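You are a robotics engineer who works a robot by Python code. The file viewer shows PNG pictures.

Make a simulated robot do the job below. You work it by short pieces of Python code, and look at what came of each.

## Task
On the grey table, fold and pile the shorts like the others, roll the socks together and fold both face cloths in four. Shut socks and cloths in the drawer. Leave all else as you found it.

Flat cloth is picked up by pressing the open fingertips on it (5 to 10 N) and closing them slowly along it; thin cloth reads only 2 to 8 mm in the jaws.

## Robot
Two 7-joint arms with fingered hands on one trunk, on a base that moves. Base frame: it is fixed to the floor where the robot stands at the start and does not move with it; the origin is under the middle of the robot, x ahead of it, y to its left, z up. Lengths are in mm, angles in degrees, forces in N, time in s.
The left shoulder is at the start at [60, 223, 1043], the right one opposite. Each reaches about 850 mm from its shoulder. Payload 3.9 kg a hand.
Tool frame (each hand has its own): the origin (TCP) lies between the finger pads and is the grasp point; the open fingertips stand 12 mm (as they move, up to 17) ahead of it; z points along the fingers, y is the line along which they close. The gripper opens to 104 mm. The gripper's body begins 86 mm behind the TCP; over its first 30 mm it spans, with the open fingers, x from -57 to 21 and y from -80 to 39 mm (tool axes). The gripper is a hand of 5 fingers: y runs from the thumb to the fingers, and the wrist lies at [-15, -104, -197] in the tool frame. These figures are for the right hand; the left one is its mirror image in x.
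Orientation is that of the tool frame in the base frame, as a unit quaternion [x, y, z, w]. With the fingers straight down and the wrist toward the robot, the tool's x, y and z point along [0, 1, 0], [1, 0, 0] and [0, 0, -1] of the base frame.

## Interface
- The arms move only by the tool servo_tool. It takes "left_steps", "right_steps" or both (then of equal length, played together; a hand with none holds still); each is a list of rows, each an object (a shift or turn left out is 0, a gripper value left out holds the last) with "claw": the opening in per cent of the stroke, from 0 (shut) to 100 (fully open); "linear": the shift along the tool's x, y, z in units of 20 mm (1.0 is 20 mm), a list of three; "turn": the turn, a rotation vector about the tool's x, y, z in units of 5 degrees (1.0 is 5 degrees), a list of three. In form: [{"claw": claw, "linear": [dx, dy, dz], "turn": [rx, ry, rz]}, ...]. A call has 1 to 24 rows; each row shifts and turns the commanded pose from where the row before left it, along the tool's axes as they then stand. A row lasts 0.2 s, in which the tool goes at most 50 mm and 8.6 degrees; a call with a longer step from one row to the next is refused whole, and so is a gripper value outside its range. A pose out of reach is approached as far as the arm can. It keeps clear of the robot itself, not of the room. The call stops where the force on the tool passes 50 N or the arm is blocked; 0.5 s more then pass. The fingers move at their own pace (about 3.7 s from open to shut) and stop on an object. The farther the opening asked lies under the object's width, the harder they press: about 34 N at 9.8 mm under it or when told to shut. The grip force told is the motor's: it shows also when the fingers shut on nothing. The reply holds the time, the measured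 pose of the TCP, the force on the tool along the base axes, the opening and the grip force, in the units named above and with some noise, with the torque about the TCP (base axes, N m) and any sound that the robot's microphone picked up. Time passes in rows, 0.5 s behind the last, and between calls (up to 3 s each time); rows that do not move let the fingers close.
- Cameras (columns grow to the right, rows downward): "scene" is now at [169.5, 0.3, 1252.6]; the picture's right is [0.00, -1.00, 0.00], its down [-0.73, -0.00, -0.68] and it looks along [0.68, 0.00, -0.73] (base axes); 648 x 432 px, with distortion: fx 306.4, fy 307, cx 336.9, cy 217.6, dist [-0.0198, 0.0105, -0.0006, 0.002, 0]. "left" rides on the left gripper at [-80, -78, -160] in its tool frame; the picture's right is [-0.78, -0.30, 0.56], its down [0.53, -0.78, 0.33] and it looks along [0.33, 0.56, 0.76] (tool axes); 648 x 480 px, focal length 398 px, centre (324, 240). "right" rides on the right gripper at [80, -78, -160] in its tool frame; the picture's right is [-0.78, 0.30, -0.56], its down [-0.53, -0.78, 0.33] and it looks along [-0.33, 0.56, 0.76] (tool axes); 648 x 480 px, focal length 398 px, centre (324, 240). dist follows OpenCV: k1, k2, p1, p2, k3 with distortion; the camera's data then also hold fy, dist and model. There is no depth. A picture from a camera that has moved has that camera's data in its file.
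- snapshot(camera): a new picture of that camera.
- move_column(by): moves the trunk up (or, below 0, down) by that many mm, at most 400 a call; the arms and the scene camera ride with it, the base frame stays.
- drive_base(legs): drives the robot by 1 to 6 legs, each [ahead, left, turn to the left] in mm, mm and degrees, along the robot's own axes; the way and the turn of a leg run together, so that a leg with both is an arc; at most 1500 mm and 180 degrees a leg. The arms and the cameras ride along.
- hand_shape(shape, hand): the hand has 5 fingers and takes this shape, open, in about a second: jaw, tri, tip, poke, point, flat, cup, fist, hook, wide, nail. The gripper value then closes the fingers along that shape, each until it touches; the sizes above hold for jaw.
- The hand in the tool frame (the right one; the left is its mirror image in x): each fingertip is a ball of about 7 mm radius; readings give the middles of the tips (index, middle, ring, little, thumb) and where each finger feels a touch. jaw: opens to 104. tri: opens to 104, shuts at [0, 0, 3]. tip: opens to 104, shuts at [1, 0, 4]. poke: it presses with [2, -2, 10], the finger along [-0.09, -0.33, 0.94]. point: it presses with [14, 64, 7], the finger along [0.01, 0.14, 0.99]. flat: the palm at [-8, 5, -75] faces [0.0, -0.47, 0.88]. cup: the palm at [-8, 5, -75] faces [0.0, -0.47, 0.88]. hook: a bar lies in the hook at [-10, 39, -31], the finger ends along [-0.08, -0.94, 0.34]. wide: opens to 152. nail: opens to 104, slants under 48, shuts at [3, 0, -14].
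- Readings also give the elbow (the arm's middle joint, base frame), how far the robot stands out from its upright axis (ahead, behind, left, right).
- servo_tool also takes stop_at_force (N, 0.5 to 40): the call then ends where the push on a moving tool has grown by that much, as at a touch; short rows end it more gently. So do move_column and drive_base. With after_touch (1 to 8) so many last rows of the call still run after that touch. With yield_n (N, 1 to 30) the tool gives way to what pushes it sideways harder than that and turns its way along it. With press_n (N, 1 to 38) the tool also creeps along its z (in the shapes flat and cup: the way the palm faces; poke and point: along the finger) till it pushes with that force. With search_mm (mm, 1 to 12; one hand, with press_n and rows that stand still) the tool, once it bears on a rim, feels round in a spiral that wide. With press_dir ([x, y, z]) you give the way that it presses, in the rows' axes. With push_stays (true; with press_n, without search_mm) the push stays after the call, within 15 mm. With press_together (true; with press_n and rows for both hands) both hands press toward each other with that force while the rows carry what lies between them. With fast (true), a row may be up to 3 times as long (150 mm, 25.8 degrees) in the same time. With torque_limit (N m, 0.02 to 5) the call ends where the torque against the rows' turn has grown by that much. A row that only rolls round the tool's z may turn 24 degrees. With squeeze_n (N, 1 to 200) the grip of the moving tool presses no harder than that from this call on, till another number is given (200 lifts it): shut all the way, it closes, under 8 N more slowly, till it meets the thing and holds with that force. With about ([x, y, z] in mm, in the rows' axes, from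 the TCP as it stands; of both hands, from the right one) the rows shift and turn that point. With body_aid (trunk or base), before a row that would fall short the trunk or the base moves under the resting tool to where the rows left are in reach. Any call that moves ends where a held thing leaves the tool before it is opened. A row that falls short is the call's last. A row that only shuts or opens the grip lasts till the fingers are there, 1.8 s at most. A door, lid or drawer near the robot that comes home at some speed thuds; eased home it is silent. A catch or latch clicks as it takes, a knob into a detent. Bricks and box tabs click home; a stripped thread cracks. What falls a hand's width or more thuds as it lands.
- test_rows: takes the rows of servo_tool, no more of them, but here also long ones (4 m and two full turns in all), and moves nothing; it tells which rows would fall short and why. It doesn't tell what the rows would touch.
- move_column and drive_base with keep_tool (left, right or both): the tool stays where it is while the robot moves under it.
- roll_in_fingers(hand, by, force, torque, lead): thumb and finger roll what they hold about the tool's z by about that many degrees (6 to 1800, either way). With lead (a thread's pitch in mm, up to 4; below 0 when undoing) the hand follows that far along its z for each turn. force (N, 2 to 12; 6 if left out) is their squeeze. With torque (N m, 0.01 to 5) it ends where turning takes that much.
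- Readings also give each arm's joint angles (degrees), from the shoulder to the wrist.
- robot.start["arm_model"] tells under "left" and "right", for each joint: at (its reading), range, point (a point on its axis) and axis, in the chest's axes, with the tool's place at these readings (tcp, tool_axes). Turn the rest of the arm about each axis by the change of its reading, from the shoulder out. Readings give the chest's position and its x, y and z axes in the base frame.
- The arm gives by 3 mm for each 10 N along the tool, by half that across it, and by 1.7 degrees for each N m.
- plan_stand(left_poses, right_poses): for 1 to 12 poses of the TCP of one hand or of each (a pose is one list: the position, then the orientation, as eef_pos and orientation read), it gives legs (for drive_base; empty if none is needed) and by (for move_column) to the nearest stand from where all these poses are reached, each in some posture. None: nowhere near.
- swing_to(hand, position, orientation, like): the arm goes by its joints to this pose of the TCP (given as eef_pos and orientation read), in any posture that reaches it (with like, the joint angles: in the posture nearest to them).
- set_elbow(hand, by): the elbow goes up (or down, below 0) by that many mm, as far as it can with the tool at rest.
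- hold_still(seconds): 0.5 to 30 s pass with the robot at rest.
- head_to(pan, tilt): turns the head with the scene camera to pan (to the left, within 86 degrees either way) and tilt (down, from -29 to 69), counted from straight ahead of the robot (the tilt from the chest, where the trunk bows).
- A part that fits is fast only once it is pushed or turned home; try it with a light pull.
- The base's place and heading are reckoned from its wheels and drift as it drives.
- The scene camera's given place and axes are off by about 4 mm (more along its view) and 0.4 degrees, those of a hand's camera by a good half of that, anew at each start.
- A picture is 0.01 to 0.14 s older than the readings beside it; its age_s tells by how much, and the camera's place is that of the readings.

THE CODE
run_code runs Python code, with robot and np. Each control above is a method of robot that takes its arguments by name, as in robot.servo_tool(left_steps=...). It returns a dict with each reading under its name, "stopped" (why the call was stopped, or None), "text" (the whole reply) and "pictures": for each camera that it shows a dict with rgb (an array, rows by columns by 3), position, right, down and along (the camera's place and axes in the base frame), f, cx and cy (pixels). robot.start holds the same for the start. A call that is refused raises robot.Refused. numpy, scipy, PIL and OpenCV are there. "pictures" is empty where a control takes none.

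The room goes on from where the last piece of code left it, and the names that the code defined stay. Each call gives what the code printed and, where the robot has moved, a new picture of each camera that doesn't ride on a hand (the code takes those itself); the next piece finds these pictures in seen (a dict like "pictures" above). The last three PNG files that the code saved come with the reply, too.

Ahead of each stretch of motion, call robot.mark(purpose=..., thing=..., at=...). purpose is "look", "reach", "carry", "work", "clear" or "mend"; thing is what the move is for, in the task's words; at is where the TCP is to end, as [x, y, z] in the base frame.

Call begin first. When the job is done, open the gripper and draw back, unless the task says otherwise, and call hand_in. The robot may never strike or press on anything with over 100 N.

Request:
begin()

```text
The code runs in /workdir/runs/start0.
t: 0.0
left_eef_pos: [510.4, 250.9, 883.9]
left_orientation: [0.707, 0.708, -0.001, -0.001]
left_force: [0.0, 0.0, 0.0]
left_moment: [0.0, 0.0, 0.0]
left_opening: 103.7
left_finger_force: 0.0
left_shape: jaw
left_fingertips: [[-6.5, 58.3, 2.5], [11.0, 59.2, 4.1], [27.2, 60.6, 0.1], [43.5, 56.3, -19.4], [-0.2, -58.9, 2.3]]
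left_joint angles: [64.2, 51.6, -36.6, 120.4, 51.3, -96.8, 46.2]
left_elbow: [242.0, 472.0, 931.0]
right_eef_pos: [462.9, -165.9, 938.2]
right_orientation: [0.707, 0.707, 0.0, 0.0]
right_force: [0.0, 0.0, 0.0]
right_moment: [0.0, 0.0, 0.0]
right_opening: 103.7
right_finger_force: 0.1
right_shape: jaw
right_fingertips: [[5.4, 58.3, 2.8], [-10.4, 58.6, 3.9], [-28.2, 58.7, -0.5], [-43.1, 57.1, -18.5], [-0.3, -58.5, 2.3]]
right_joint angles: [99.4, 50.0, -69.0, 128.0, -114.2, 96.9, -107.9]
right_elbow: [285.0, -462.0, 1048.0]
trunk travel left (down, up): [-169.0, 223.0]
robot x, y, heading: [-1.4, -0.7, 0.2]
stands out: [590.0, 430.0, 550.0, 530.0]
chest position: [23.0, 0.3, 1049.9]
chest axes: [[0.984, -0.0001, -0.178], [0.0, 1.0, -0.0003], [0.178, 0.0002, 0.984]]
head pan, tilt: [0.0, 36.7]
at 0 s; pictures: scene
```

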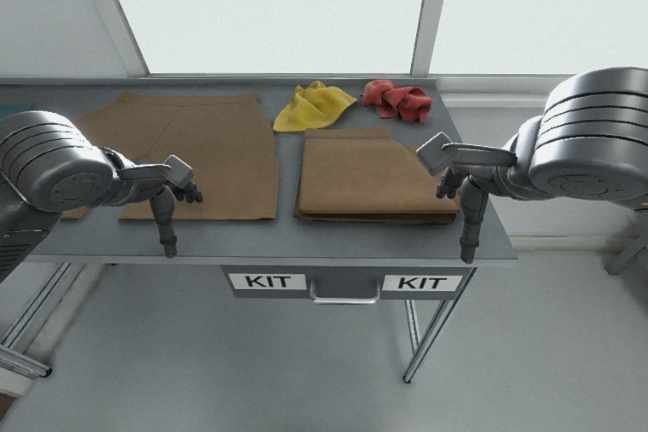

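```python
from PIL import Image
import cv2, json
print(robot.start.keys())
for k,v in robot.start.items():
    if k not in ('pictures','text'): print(k, v)
def save(p,name,scale=2):
    im=Image.fromarray(p['rgb'])
    im=im.resize((int(im.width*scale),int(im.height*scale)),Image.LANCZOS)
    im.save(name)
P={}
for c in ['scene','left','right']:
    r=robot.snapshot(camera=c)
    print(r.keys())
    p=r['pictures'][c]
    P[c]=p
    print({k:v for k,v in p.items() if k!='rgb'})
    save(p,c+'.png')
```

```text
dict_keys(['stopped', 'text', 't', 'left_eef_pos', 'left_orientation', 'left_force', 'left_moment', 'left_opening', 'left_finger_force', 'left_shape', 'left_fingertips', 'left_joint angles', 'left_elbow', 'right_eef_pos', 'right_orientation', 'right_force', 'right_moment', 'right_opening', 'right_finger_force', 'right_shape', 'right_fingertips', 'right_joint angles', 'right_elbow', 'trunk travel left (down, up)', 'robot x, y, heading', 'stands out', 'chest position', 'chest axes', 'head pan, tilt', 'pictures', 'arm_model'])
stopped None
t 0.0
left_eef_pos [510.4, 250.9, 883.9]
left_orientation [0.707, 0.708, -0.001, -0.001]
left_force [0.0, 0.0, 0.0]
left_moment [0.0, 0.0, 0.0]
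left_opening 103.7
left_finger_force 0.0
left_shape jaw
left_fingertips [[-6.5, 58.3, 2.5], [11.0, 59.2, 4.1], [27.2, 60.6, 0.1], [43.5, 56.3, -19.4], [-0.2, -58.9, 2.3]]
left_joint angles [64.2, 51.6, -36.6, 120.4, 51.3, -96.8, 46.2]
left_elbow [242.0, 472.0, 931.0]
right_eef_pos [462.9, -165.9, 938.2]
right_orientation [0.707, 0.707, 0.0, 0.0]
right_force [0.0, 0.0, 0.0]
right_moment [0.0, 0.0, 0.0]
right_opening 103.7
right_finger_force 0.1
right_shape jaw
right_fingertips [[5.4, 58.3, 2.8], [-10.4, 58.6, 3.9], [-28.2, 58.7, -0.5], [-43.1, 57.1, -18.5], [-0.3, -58.5, 2.3]]
right_joint angles [99.4, 50.0, -69.0, 128.0, -114.2, 96.9, -107.9]
right_elbow [285.0, -462.0, 1048.0]
trunk travel left (down, up) [-169.0, 223.0]
robot x, y, heading [-1.4, -0.7, 0.2]
stands out [590.0, 430.0, 550.0, 530.0]
chest position [23.0, 0.3, 1049.9]
chest axes [[0.984, -0.0001, -0.178], [0.0, 1.0, -0.0003], [0.178, 0.0002, 0.984]]
head pan, tilt [0.0, 36.7]
arm_model {'left': {'at': [64.2, 51.58, -36.63, 120.38, 51.34, -96.8, 46.25], 'range': [[-66.0, 170.0], [-23.0, 147.0], [-147.0, 147.0], [2.0, 144.0], [-164.0, 164.0], [-115.0, 115.0], [-172.0, 172.0]], 'point': [[38.0, 153.3, 0.4], [38.0, 222.8, 0.4], [93.0, 299.8, -26.0], [236.8, 472.1, -77.4], [291.1, 412.5, -20.2], [369.3, 265.2, 100.2], [409.7, 265.3, 62.8]], 'axis': [[0.0, -1.0, -0.0002], [0.4337, -0.0002, 0.9011], [-0.5599, -0.7835, 0.2693], [0.3078, -0.4985, -0.8104], [-0.3804, 0.7162, -0.5851], [-0.4887, -0.6928, -0.5303], [-0.7346, -0.0011, 0.6785]], 'slides': [False, False, False, False, False, False, False], 'tcp': [507.3, 250.4, -75.3], 'tool_axes': [[-0.002, 1.0, -0.0005], [0.984, 0.0021, 0.1784], [0.1784, -0.0002, -0.984]]}, 'right': {'at': [99.41, 50.02, -69.01, 127.98, -114.17, 96.85, -107.94], 'range': [[-66.0, 170.0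], [-23.0, 147.0], [-147.0, 147.0], [2.0, 144.0], [-164.0, 164.0], [-115.0, 115.0], [-172.0, 172.0]], 'point': [[38.0, -153.8, 0.3], [38.0, -223.3, 0.3], [100.3, -298.6, 10.7], [258.6, -462.3, 44.5], [288.1, -375.6, 81.6], [312.7, -181.5, 144.7], [353.1, -181.4, 107.4]], 'axis': [[0.0, -1.0, -0.0002], [0.1653, 0.0003, -0.9862], [0.6338, -0.7662, 0.106], [-0.425, -0.2304, 0.8754], [0.1195, 0.9443, 0.3065], [-0.6447, 0.3086, -0.6994], [0.7354, 0.0006, -0.6776]], 'slides': [False, False, False, False, False, False, False], 'tcp': [450.8, -166.3, -30.6], 'tool_axes': [[0.0, 1.0, 0.0008], [0.9837, -0.0002, 0.1796], [0.1796, 0.0008, -0.9837]]}}
dict_keys(['stopped', 'text', 'taken', 'pictures'])
{'position': array([1.6950e+02, 3.0000e-01, 1.2526e+03]), 'right': array([ 5.e-04, -1.e+00,  2.e-04]), 'down': array([-7.302e-01, -5.000e-04, -6.832e-01]), 'along': array([ 6.832e-01,  2.000e-04, -7.302e-01]), 'f': 306.4, 'cx': 336.9, 'cy': 217.6, 'fy': 307.0, 'dist': array([-0.0198,  0.0105, -0.0006,  0.002 ,  0.    ]), 'model': 'radial', 'age_s': 0.128}
dict_keys(['stopped', 'text', 'taken', 'pictures'])
{'position': array([ 431.8,  170.9, 1043.8]), 'right': array([-0.2945, -0.777 , -0.5564]), 'down': array([-0.7793,  0.5322, -0.3309]), 'along': array([ 0.5532,  0.336 , -0.7622]), 'f': 398.1, 'cx': 324.0, 'cy': 240.0, 'age_s': 0.121}
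dict_keys(['stopped', 'text', 'taken', 'pictures'])
{'position': array([ 385.4,  -85.6, 1098.4]), 'right': array([ 0.2972, -0.7764,  0.5557]), 'down': array([-0.7765, -0.5353, -0.3327]), 'along': array([ 0.5557, -0.3326, -0.7619]), 'f': 398.1, 'cx': 324.0, 'cy': 240.0, 'age_s': 0.131}
at 0 s; pictures: scene.png, left.png, right.png
```

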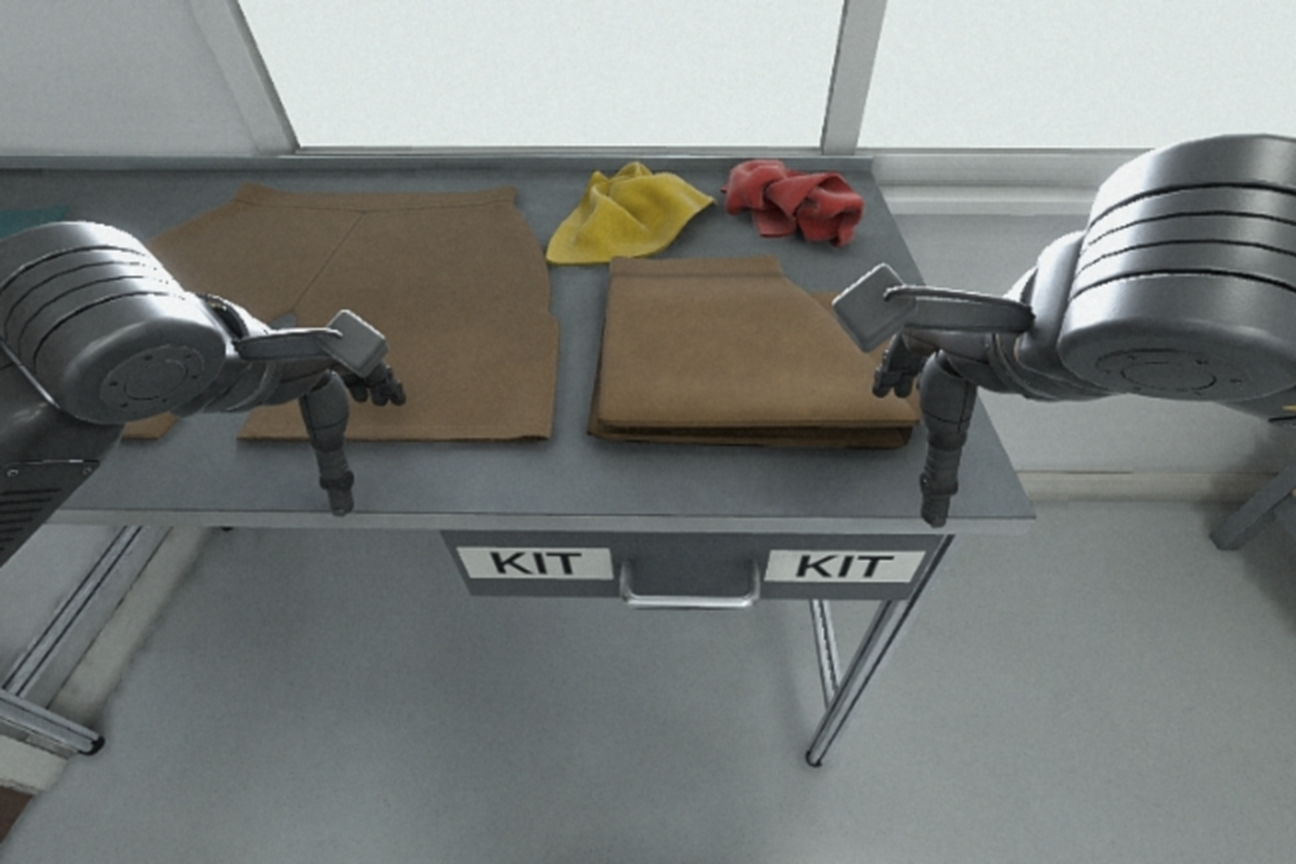

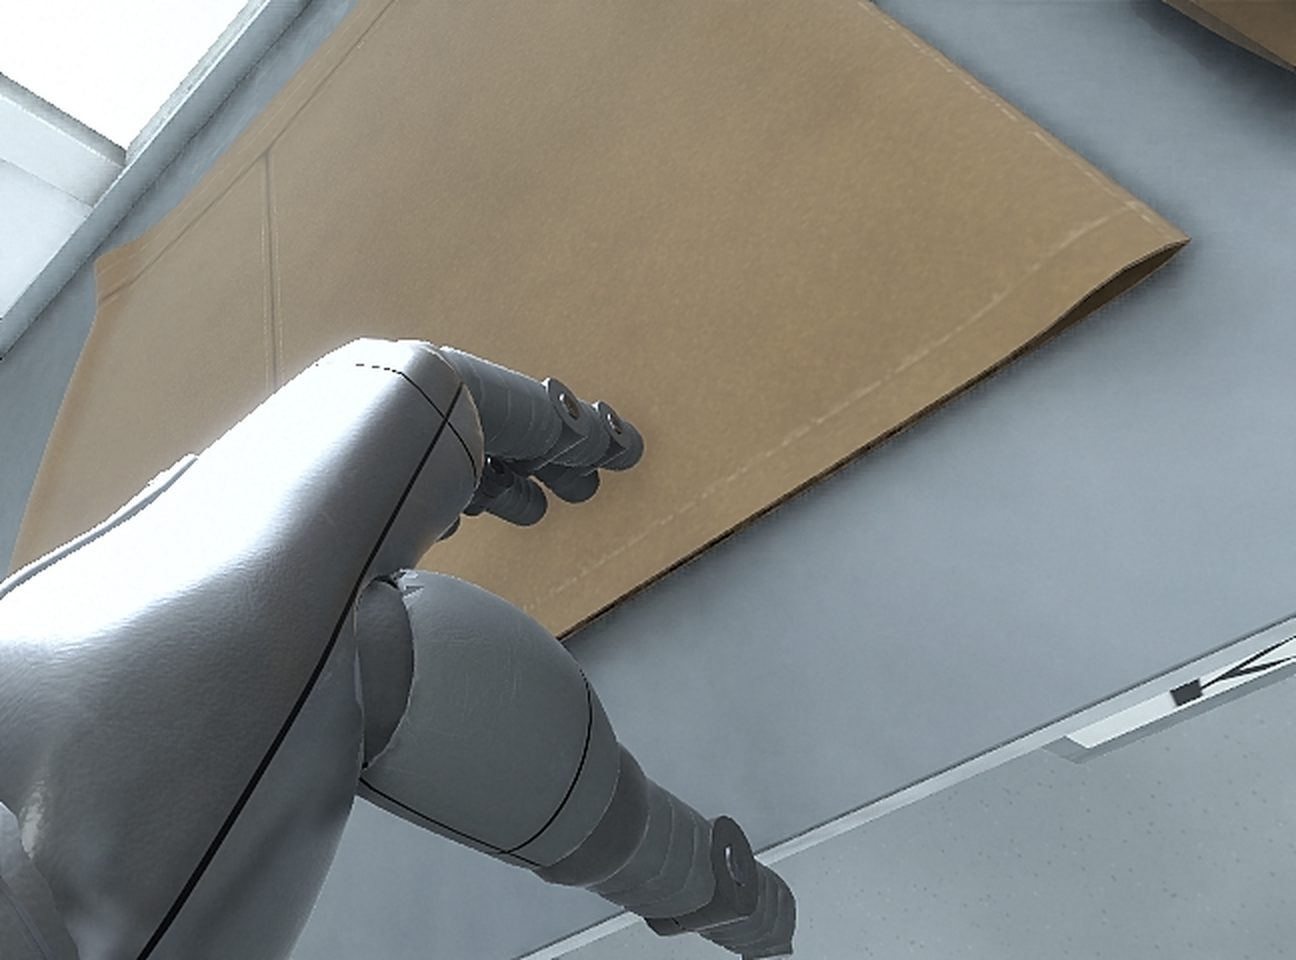

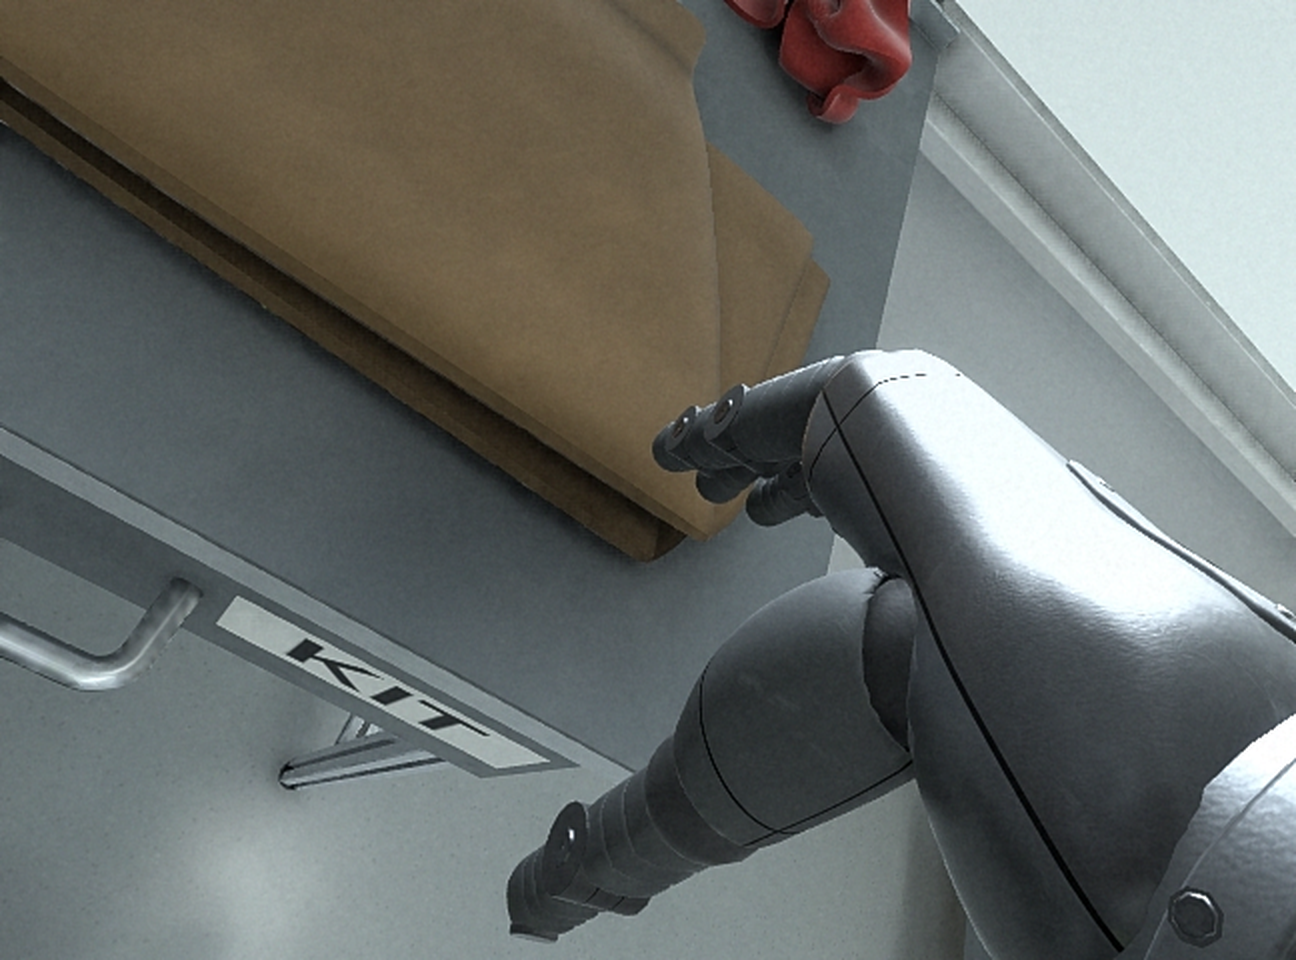

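```python
from scipy.spatial.transform import Rotation as Rot
def K_of(p):
    return np.array([[p['f'],0,p['cx']],[0,p.get('fy',p['f']),p['cy']],[0,0,1.]]), np.array(p.get('dist',np.zeros(5)),float)
def ray(p,u,v):
    K,D=K_of(p)
    x,y=cv2.undistortPoints(np.array([[[u,v]]],float),K,D)[0,0]
    d=np.array(p['along'])+x*np.array(p['right'])+y*np.array(p['down'])
    return np.array(p['position'],float), d/np.linalg.norm(d)
def onz(p,u,v,z):
    o,d=ray(p,u,v); return o+d*(z-o[2])/d[2]
def proj(p,X):
    X=np.atleast_2d(np.array(X,float))-np.array(p['position'])
    c=np.stack([X@np.array(p['right']),X@np.array(p['down']),X@np.array(p['along'])],1)
    K,D=K_of(p)
    x=c[:,0]/c[:,2]; y=c[:,1]/c[:,2]; r2=x*x+y*y
    k=1+D[0]*r2+D[1]*r2*r2
    xd=x*k+2*D[2]*x*y+D[3]*(r2+2*x*x); yd=y*k+D[2]*(r2+2*y*y)+2*D[3]*x*y
    uv=np.stack([K[0,0]*xd+K[0,2],K[1,1]*yd+K[1,2]],1)
    uv[(c[:,2]<=1)|(r2>3.5)]=-1000
    return uv
def tri(*obs):
    A=np.zeros((3,3));b=np.zeros(3);L=[]
    for p,u,v in obs:
        o,d=ray(p,u,v);M=np.eye(3)-np.outer(d,d);A+=M;b+=M@o;L.append((M,o))
    X=np.linalg.solve(A,b)
    return X.round(1),[round(float(np.linalg.norm(M@(X-o))),1) for M,o in L]
print(tri((P['scene'],551/2,437/2),(P['left'],1190/2,241/2)))
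print(tri((P['scene'],248/2,184/2),(P['left'],96/2,258/2)))
print(tri((P['scene'],364/2,211/2),(P['left'],268/2,152/2)))
print(tri((P['scene'],905/2,447/2),(P['right'],648/2,561/2)))
print(tri((P['scene'],779/2,257/2),(P['right'],702/2,30/2)))
print(tri((P['scene'],873/2,157/2),(P['right'],958/2,38/2)))
print(tri((P['scene'],769/2,550/2),(P['right'],235/2,597/2)))
robot.mark(purpose='look',thing='the left part of the table, socks',at=[510,251,884])
r=robot.head_to(pan=35,tilt=33)
print(r['text'])
p=robot.snapshot(camera='scene')['pictures']['scene']; P['sceneL']=p
save(p,'scene.png')
```

```text
(array([535.8, 108.3, 858.8]), [0.1, 0.1])
(array([980. , 579.7, 883.9]), [0.2, 0.2])
(array([949.9, 419.5, 859.8]), [0.3, 0.3])
(array([ 537.4, -208.1,  844.3]), [1.0, 1.0])
(array([ 789.8, -118.5,  884.5]), [0.2, 0.2])
(array([1144.2, -314.9,  849.8]), [3.0, 3.0])
(array([469.2, -86.5, 780.9]), [1.7, 1.7])
t: 1.4
left_eef_pos: [510.3, 251.1, 883.7]
left_orientation: [0.707, 0.708, -0.001, 0.0]
left_force: [0.0, 0.0, -0.1]
left_moment: [0.0, -0.01, 0.0]
left_opening: 103.7
left_finger_force: 0.0
left_shape: jaw
left_fingertips: [[-6.5, 58.3, 2.5], [11.0, 59.2, 4.1], [27.2, 60.6, 0.1], [43.5, 56.3, -19.4], [-0.2, -58.9, 2.3]]
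left_joint angles: [64.2, 51.6, -36.6, 120.3, 51.4, -96.8, 46.2]
left_elbow: [242.0, 472.0, 931.0]
right_eef_pos: [462.8, -165.6, 938.1]
right_orientation: [0.707, 0.707, -0.001, -0.001]
right_force: [0.1, 0.1, 0.1]
right_moment: [-0.02, 0.02, 0.0]
right_opening: 103.7
right_finger_force: 0.1
right_shape: jaw
right_fingertips: [[5.4, 58.3, 2.8], [-10.4, 58.6, 3.9], [-28.2, 58.7, -0.5], [-43.1, 57.1, -18.5], [-0.3, -58.5, 2.3]]
right_joint angles: [99.4, 49.9, -69.0, 127.9, -114.1, 96.9, -107.9]
right_elbow: [286.0, -462.0, 1048.0]
trunk travel left (down, up): [-169.0, 223.0]
robot x, y, heading: [-1.4, -0.7, 0.2]
stands out: [590.0, 430.0, 550.0, 530.0]
chest position: [23.0, 0.3, 1049.9]
chest axes: [[0.984, -0.0001, -0.1779], [0.0, 1.0, -0.0003], [0.1779, 0.0003, 0.984]]
head pan, tilt: [34.9, 33.0]
at 1 s; pictures: scene, scene.png
```

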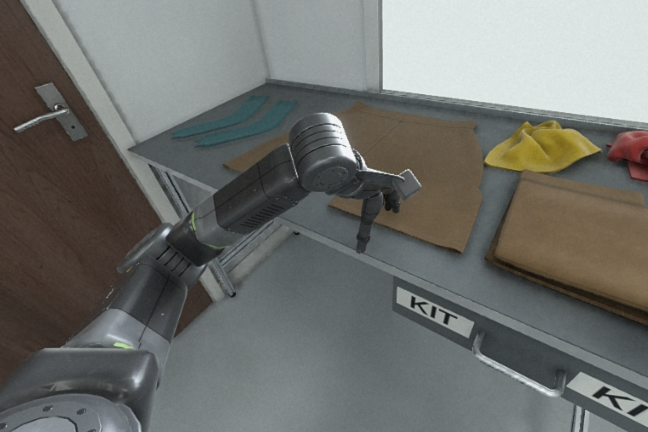

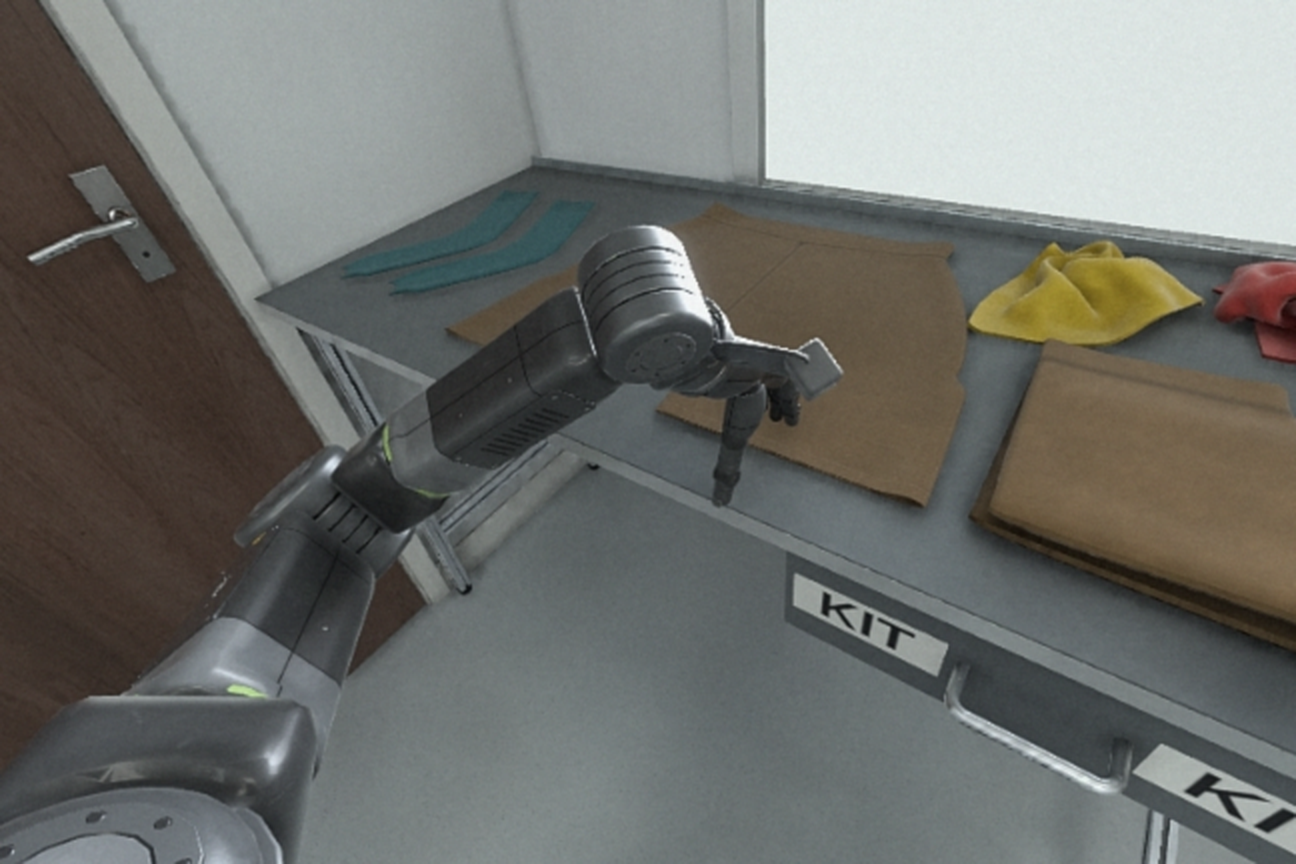

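```python
from PIL import ImageDraw
def topdown(p,z,xr=(400,1200),yr=(-400,1300),s=0.9,name=None,grid=100,gain=1.0):
    W=int((yr[1]-yr[0])*s);H=int((xr[1]-xr[0])*s)
    jj,ii=np.meshgrid(np.arange(W),np.arange(H))
    X=np.stack([xr[1]-ii/s,yr[1]-jj/s,np.full(ii.shape,z)],-1).reshape(-1,3)
    uv=proj(p,X).reshape(H,W,2).astype(np.float32)
    im=cv2.remap(p['rgb'],uv[...,0],uv[...,1],cv2.INTER_CUBIC)
    im=np.clip(im.astype(float)*gain,0,255).astype(np.uint8)
    im=Image.fromarray(im);d=ImageDraw.Draw(im,'RGBA')
    if grid:
        for x in range(int(np.ceil(xr[0]/grid))*grid,int(xr[1])+1,grid):
            i=(xr[1]-x)*s; d.line([(0,i),(W,i)],fill=(255,255,255,60)); d.text((2,i+1),str(x),fill=(255,255,0,255))
        for y in range(int(np.ceil(yr[0]/grid))*grid,int(yr[1])+1,grid):
            j=(yr[1]-y)*s; d.line([(j,0),(j,H)],fill=(255,255,255,60)); d.text((j+2,2),str(y),fill=(0,255,255,255))
    if name: im.save(name)
    return im
topdown(P['scene'],843,name='a.png',gain=1.3)
topdown(P['sceneL'],843,name='b.png',gain=1.3)
for z in (830,840,850):
    print(z,[onz(P['scene'],u/2,v/2,z).round() for u,v in [(1035,518),(400,513)]], [onz(P['left'],u/2,v/2,z).round() for u,v in [(1296,620),(520,958)]],[onz(P['right'],u/2,v/2,z).round() for u,v in [(0,427),(640,770),(880,345),(935,90)]])
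```

```text
830 [array([ 470., -303.,  830.]), array([474., 233., 830.])] [array([461., 137., 830.]), array([464., 362., 830.])] [array([468., -10., 830.]), array([ 467., -243.,  830.]), array([ 768., -317.,  830.]), array([1088., -321.,  830.])]
840 [array([ 463., -296.,  840.]), array([467., 227., 840.])] [array([460., 138., 840.]), array([463., 353., 840.])] [array([465., -13., 840.]), array([ 464., -237.,  840.]), array([ 753., -308.,  840.]), array([1062., -313.,  840.])]
850 [array([ 456., -289.,  850.]), array([460., 222., 850.])] [array([459., 140., 850.]), array([461., 344., 850.])] [array([462., -16., 850.]), array([ 461., -231.,  850.]), array([ 739., -299.,  850.]), array([1035., -304.,  850.])]
at 1 s; pictures: a.png, b.png
```

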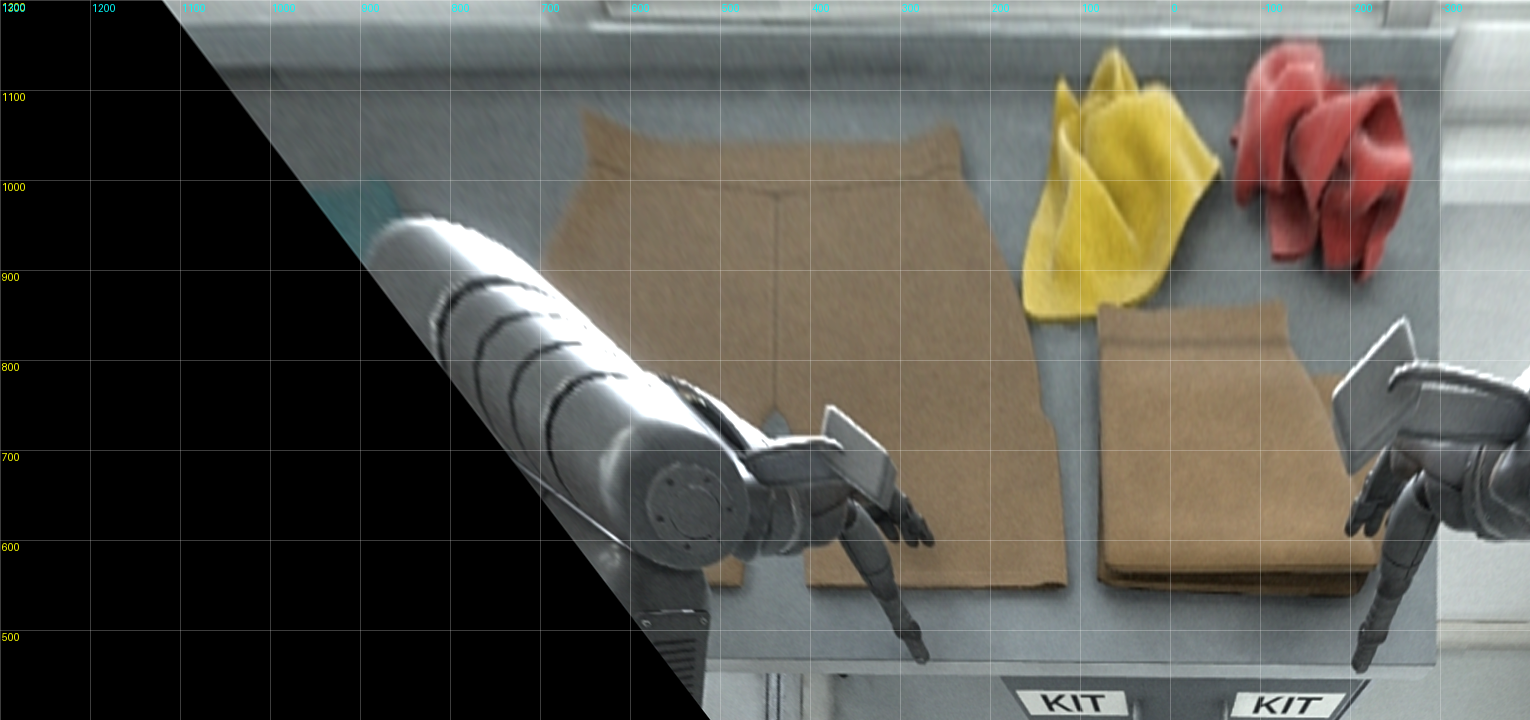

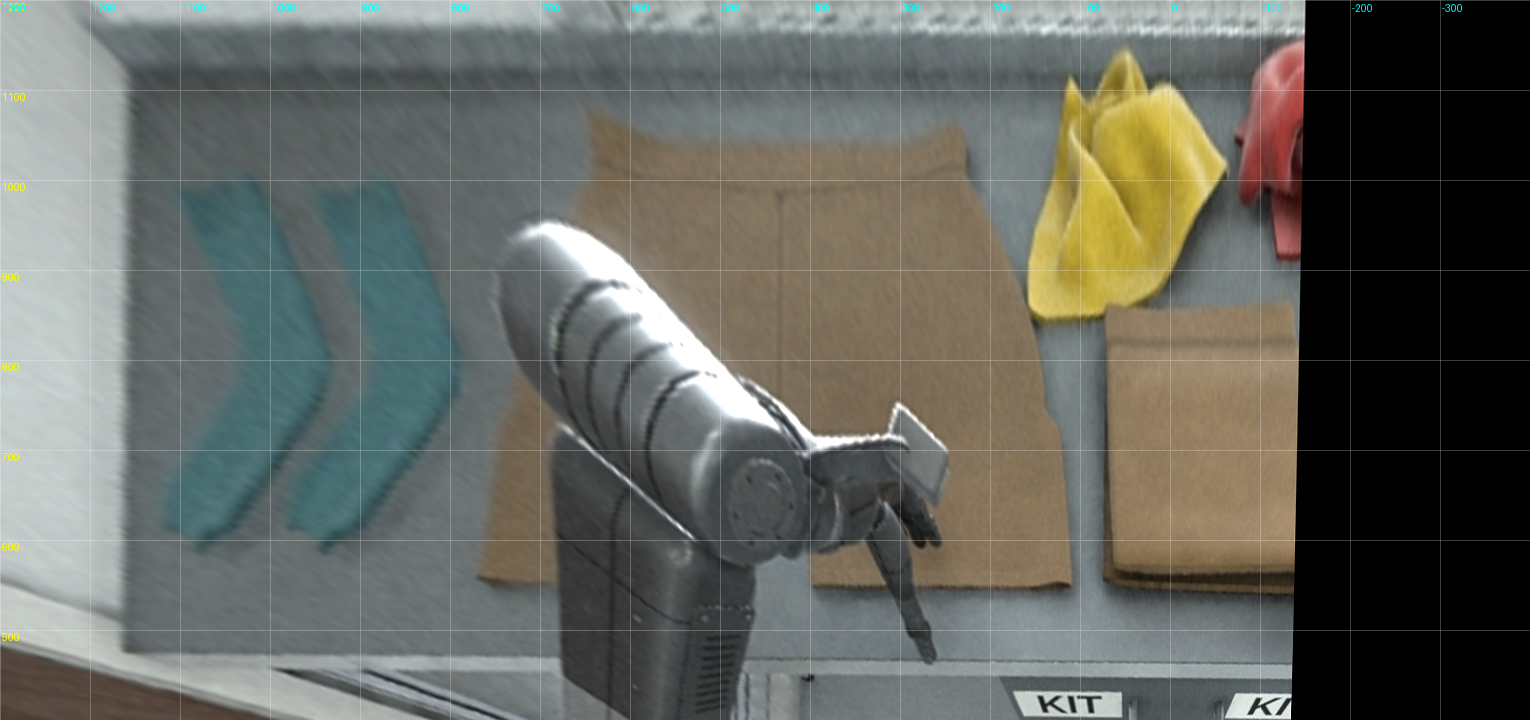

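```python
def crop(p,box,name,scale=5,gain=1.0,gamma=1.0):
    a=p['rgb'].astype(float)/255
    a=np.clip((a*gain),0,1)**gamma
    im=Image.fromarray((a*255).astype(np.uint8)).crop(box)
    im=im.resize((int(im.width*scale),int(im.height*scale)),Image.LANCZOS); im.save(name); return im
def avgsnap(c,n=6):
    ps=[robot.snapshot(camera=c)['pictures'][c] for i in range(n)]
    p=dict(ps[-1]); p['rgb']=np.mean([q['rgb'].astype(float) for q in ps],0).round().astype(np.uint8); return p
crop(P['scene'],(260,65,480,235),'a.png',6,1.5)
pr=avgsnap('right'); P['right']=pr
crop(pr,(0,0,480,320),'b.png',3,1.6,0.8)
ps=avgsnap('scene'); P['sceneL']=ps
crop(ps,(460,100,648,340),'c.png',5,1.5,0.8)
```

```text
at 1 s; pictures: a.png, b.png, c.png
```

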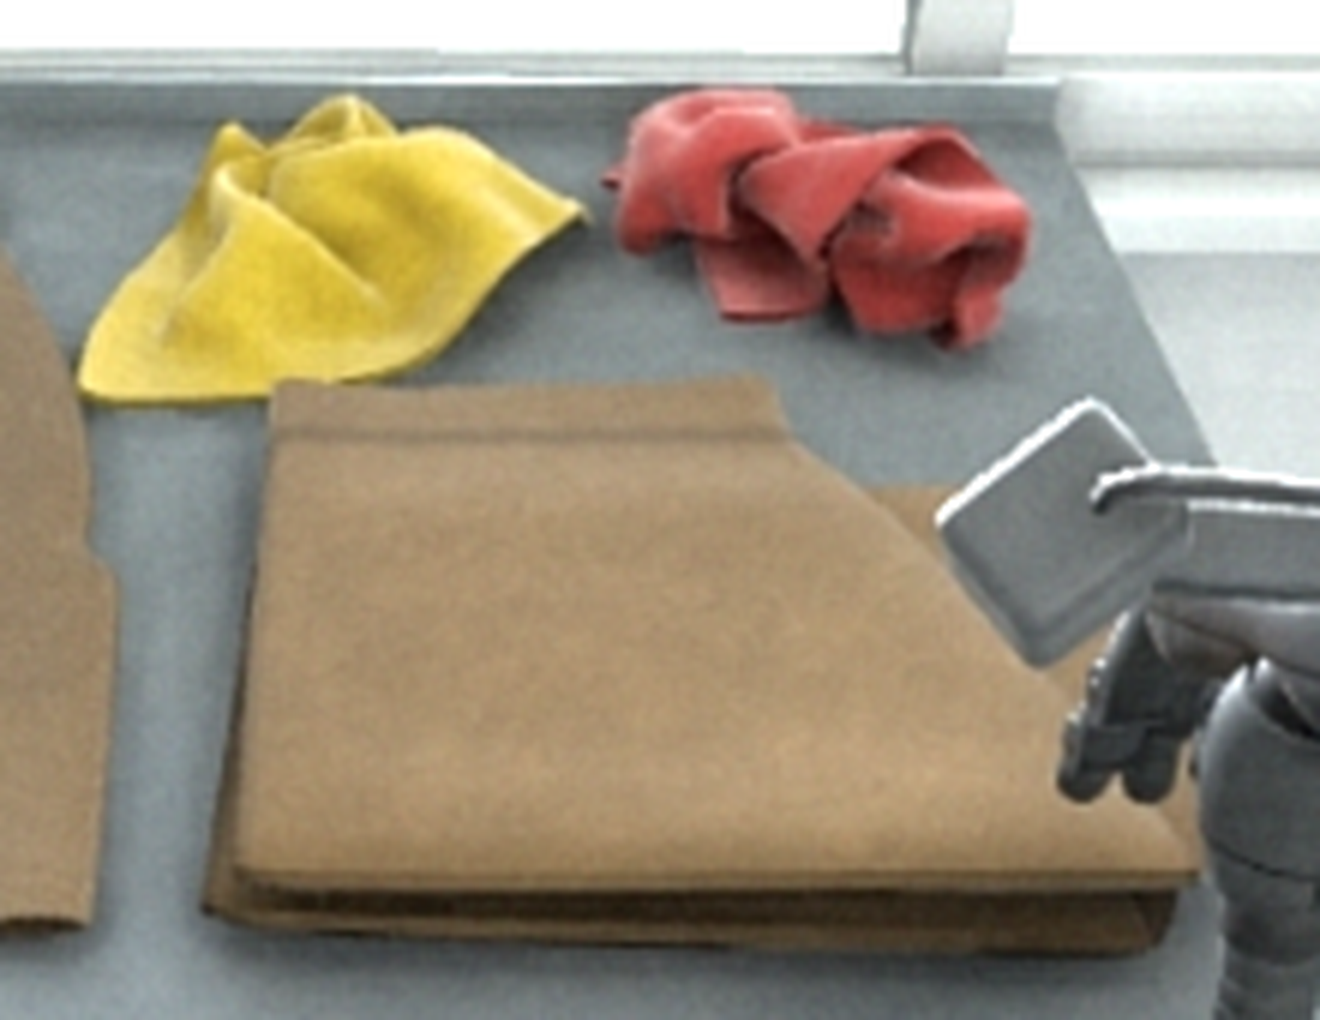

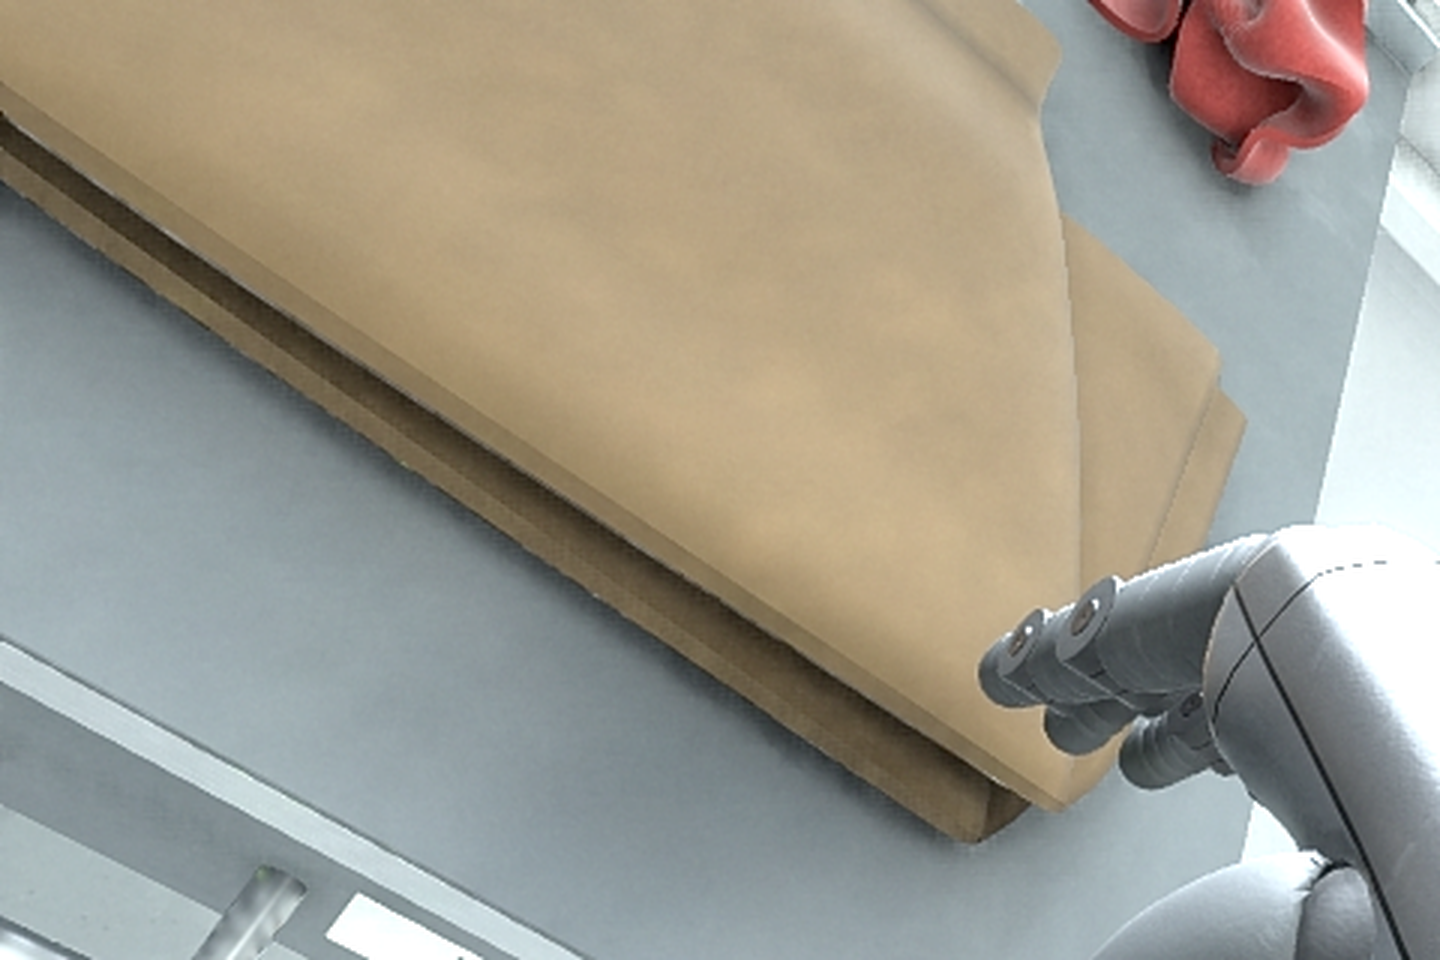

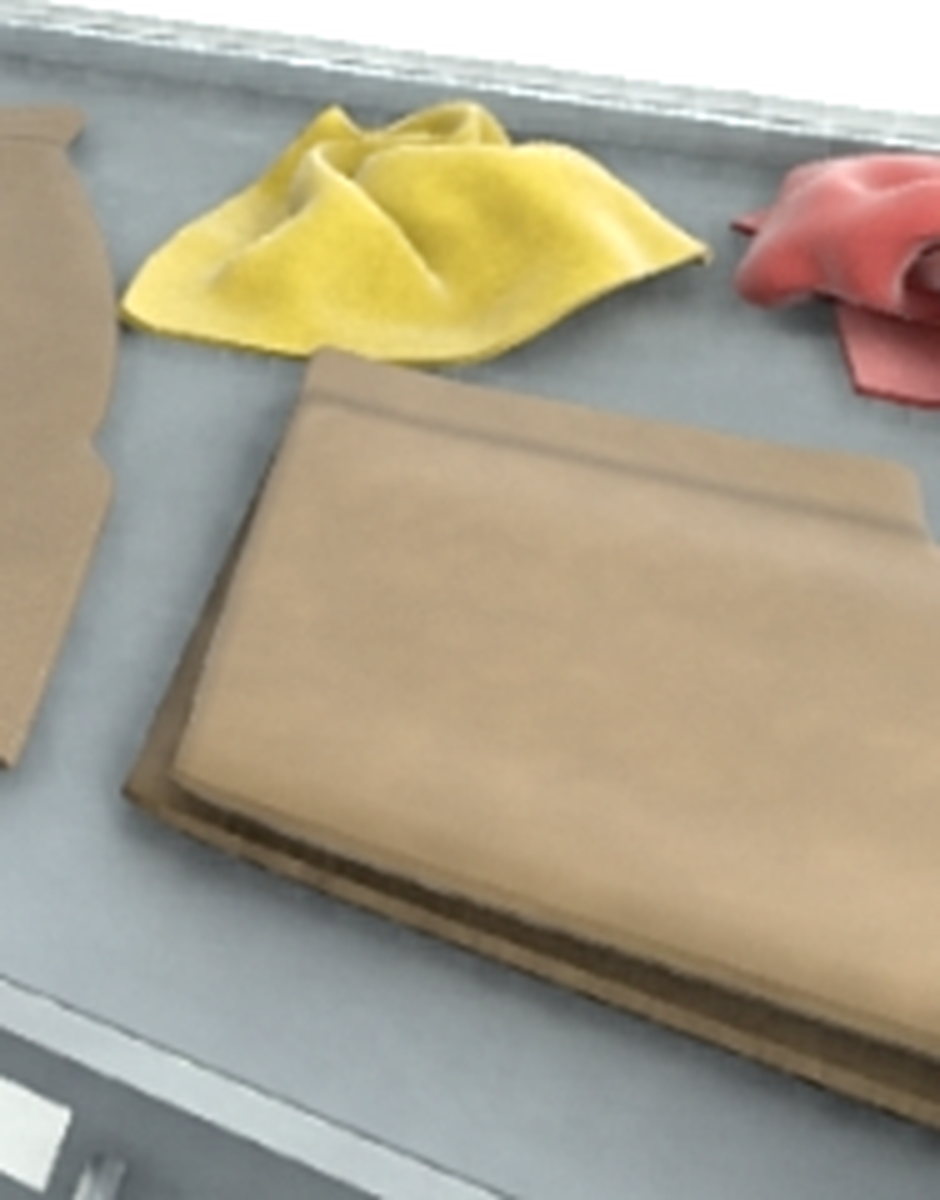

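```python
qd=[0.7071,0.7071,0,0]
for L,R in [([[1000,620,850]+qd,[1000,254,850]+qd],[[580,740,850]+qd,[580,135,850]+qd]),([[790,420,850]+qd],[[790,170,850]+qd]),([[980,1050,850]+qd],[[620,950,850]+qd])]:
    r=robot.plan_stand(left_poses=L,right_poses=R); print(r['text'])
robot.mark(purpose='look',thing='the room between the base and the table',at=[510,251,884])
r=robot.head_to(pan=0,tilt=69)
p=avgsnap('scene',3); P['down']=p
print({k:v for k,v in p.items() if k!='rgb'})
crop(p,(0,0,648,432),'a.png',2,1.3,0.8)
```

```text
legs: None
by: None
legs: [[225.0, 75.0, 0.0]]
by: 0.0
legs: [[300.0, 825.0, 0.0]]
by: -100.0
{'position': array([1.3080e+02, 4.0000e-01, 1.2173e+03]), 'right': array([ 1.8e-03, -1.0e+00, -1.0e-04]), 'down': array([-0.9818, -0.0017, -0.1901]), 'along': array([ 1.901e-01,  4.000e-04, -9.818e-01]), 'f': 306.4, 'cx': 336.9, 'cy': 217.6, 'fy': 307.0, 'dist': array([-0.0198,  0.0105, -0.0006,  0.002 ,  0.    ]), 'model': 'radial', 'age_s': 0.131}
at 3 s; pictures: scene, a.png
```

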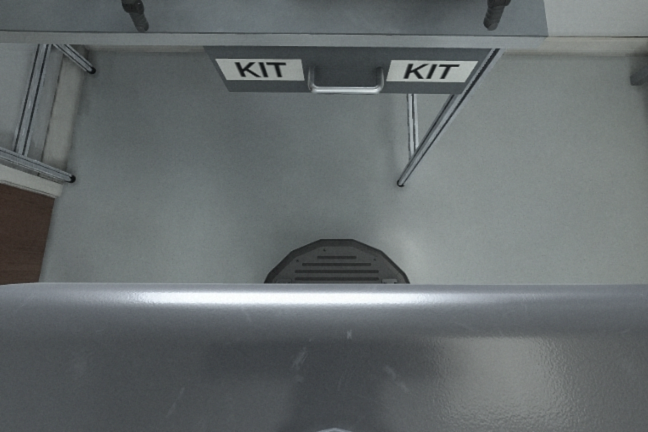

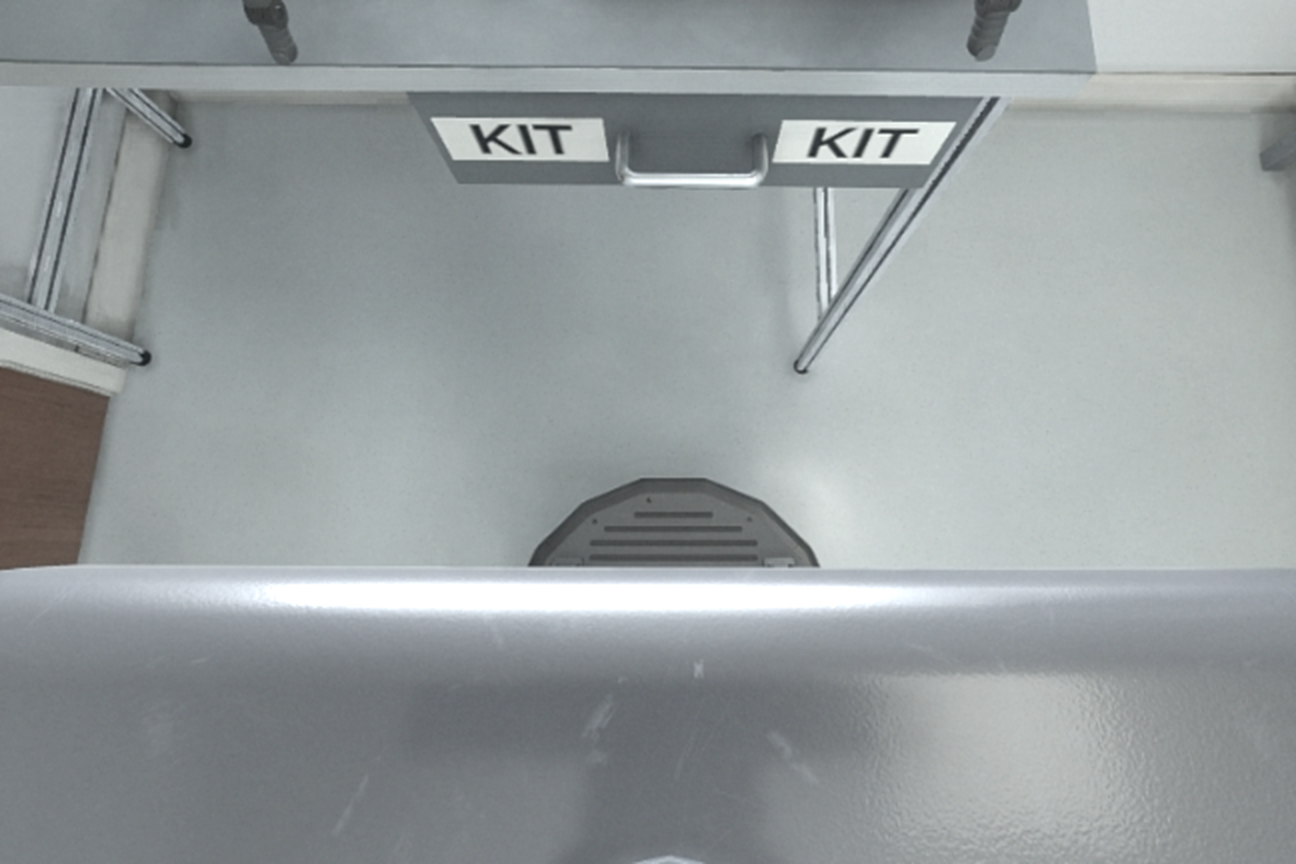

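```python
from scipy.optimize import least_squares
AM=robot.start['arm_model']
def rv(a,t):
    a=np.array(a,float);a/=np.linalg.norm(a);Kx=np.array([[0,-a[2],a[1]],[a[2],0,-a[0]],[-a[1],a[0],0]])
    return np.eye(3)+np.sin(t)*Kx+(1-np.cos(t))*Kx@Kx
def Rx(d): return rv([1,0,0],np.radians(d))
def Ry(d): return rv([0,1,0],np.radians(d))
def Rz(d): return rv([0,0,1],np.radians(d))
RD=np.array([[0,1,0],[1,0,0],[0,0,-1.]]).T
_M={h:dict(at=np.array(AM[h]['at']),rng=np.array(AM[h]['range']),pt=np.array(AM[h]['point']),ax=np.array([np.array(a)/np.linalg.norm(a) for a in AM[h]['axis']]),tcp=np.array(AM[h]['tcp']),T=Rot.from_matrix(np.array(AM[h]['tool_axes']).T).as_matrix()) for h in AM}
def fk(h,q):
    m=_M[h];R=np.eye(3);t=np.zeros(3);pts=[];axs=[]
    for i in range(7):
        pts.append(R@m['pt'][i]+t);axs.append(R@m['ax'][i])
        Ri=rv(m['ax'][i],np.radians(q[i]-m['at'][i]))
        t=t+R@(m['pt'][i]-Ri@m['pt'][i]);R=R@Ri
    return R@m['tcp']+t,R@m['T'],np.array(pts),np.array(axs)
def ik(h,pos,R,chest,q0=None,it=80,center=0.02):
    cp,cR=chest;m=_M[h]
    pc=cR.T@(np.array(pos,float)-cp);Rc=cR.T@R
    q=np.array(m['at'] if q0 is None else q0,float)
    lo,hi=m['rng'][:,0]+2,m['rng'][:,1]-2;mid=(lo+hi)/2;hw=(hi-lo)/2
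    for k in range(it):
        p,Rq,pts,axs=fk(h,q)
        e=np.r_[(pc-p)/300,Rot.from_matrix(Rc@Rq.T).as_rotvec()]
        J=np.r_[np.cross(axs,p-pts).T/300,axs.T]
        n=np.linalg.norm(e)
        if n<1e-3 and k>8: break
        if n>0.3: e*=0.3/n
        w=np.ones(7)
        for _ in range(2):
            Jw=J*w;Jp=Jw.T@np.linalg.inv(Jw@Jw.T+1e-3*np.eye(6));dq=w*(Jp@e)
            u=(q-mid)/hw
            dq+=w*((np.eye(7)-Jp@Jw)@(-center*10*u**5))
            qn=q+np.degrees(dq);bad=(qn<lo)|(qn>hi)
            if not bad.any():break
            w[bad]=0.05
        q=np.clip(q+np.degrees(dq),lo,hi)
    p,Rq,pts,axs=fk(h,q)
    err=np.linalg.norm(pc-p)+3*np.degrees(np.linalg.norm(Rot.from_matrix(Rc@Rq.T).as_rotvec()))
    return q,err,pts@cR.T+cp
def chest_of(r): return np.array(r['chest position']),Rot.from_matrix(np.array(r['chest axes']).T).as_matrix()
def chest_at(x,y,hd,z=1050,bow=10.2,cx=23): return np.array([x,y,0])+Rz(hd)@np.array([cx,0,z]),Rz(hd)@Ry(bow)
ch=chest_of(robot.start)
for h in ('left','right'):
    p,R,pts,_=fk(h,robot.start[h+'_joint angles']);print((ch[1]@p+ch[0]).round(),(pts@ch[1].T+ch[0]).round())
# reach tests
for z,bow,cx in((1050,10,23),(1150,5,10),(1250,0,0)):
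    c=chest_at(0,0,0,z,bow,cx)
    for yaw in (0,-45,-90):
        out=[]
        for y in (400,200,0,-150):
            q=None;best=0
            for x in range(450,900,15):
                q,e,_=ik('left',[x,y,850],Rz(yaw)@RD,c,q,it=40)
                if e<3: best=x
            out.append(best)
        print(z,yaw,out)
r=robot.test_rows(left_steps=[{'linear':[0,15,0]},{'linear':[0,1,0]},{'linear':[0,1,0]},{'linear':[0,1,0]}]);print(r)
```

```text
[509. 251. 886.] [[  60.  154. 1043.]
 [  60.  223. 1043.]
 [ 110.  300. 1008.]
 [ 242.  472.  932.]
 [ 306.  413.  978.]
 [ 404.  266. 1083.]
 [ 437.  266. 1039.]]
[ 461. -166.  940.] [[  60. -154. 1043.]
 [  60. -223. 1043.]
 [ 124. -298. 1043.]
 [ 285. -462. 1048.]
 [ 321. -375. 1079.]
 [ 356. -181. 1137.]
 [ 389. -181. 1093.]]
1050 0 [765, 795, 750, 660]
1050 -45 [690, 750, 735, 675]
1050 -90 [600, 660, 660, 615]
1150 0 [735, 765, 735, 645]
1150 -45 [675, 720, 720, 660]
1150 -90 [585, 645, 645, 585]
1250 0 [705, 735, 705, 600]
1250 -45 [630, 690, 675, 615]
1250 -90 [540, 615, 600, 555]
{'stopped': None, 'text': 'left hand would fall short: row 1, 2, 3, 4 (row 1: the arm is stretched; short by 17.0 mm and 0.0 degrees; no clear posture reaches the last pose from here; it does with the base 100.0 mm ahead and 0.0 to the left and the trunk moved by -150.0; with body_aid the robot looks for a place from which the rows are in reach)\nleft fingertips at the last pose, as now bent (base frame): [[927.0, 245.0, 882.0], [928.0, 263.0, 881.0], [929.0, 280.0, 885.0], [926.0, 295.0, 904.0], [810.0, 251.0, 883.0]]', 'left hand would fall short': 'row 1, 2, 3, 4 (row 1: the arm is stretched; short by 17.0 mm and 0.0 degrees; no clear posture reaches the last pose from here; it does with the base 100.0 mm ahead and 0.0 to the left and the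 trunk moved by -150.0; with body_aid the robot looks for a place from which the rows are in reach)', 'left fingertips at the last pose, as now bent (base frame)': [[927.0, 245.0, 882.0], [928.0, 263.0, 881.0], [929.0, 280.0, 885.0], [926.0, 295.0, 904.0], [810.0, 251.0, 883.0]], 'pictures': {}}
at 3 s; pictures: scene
```

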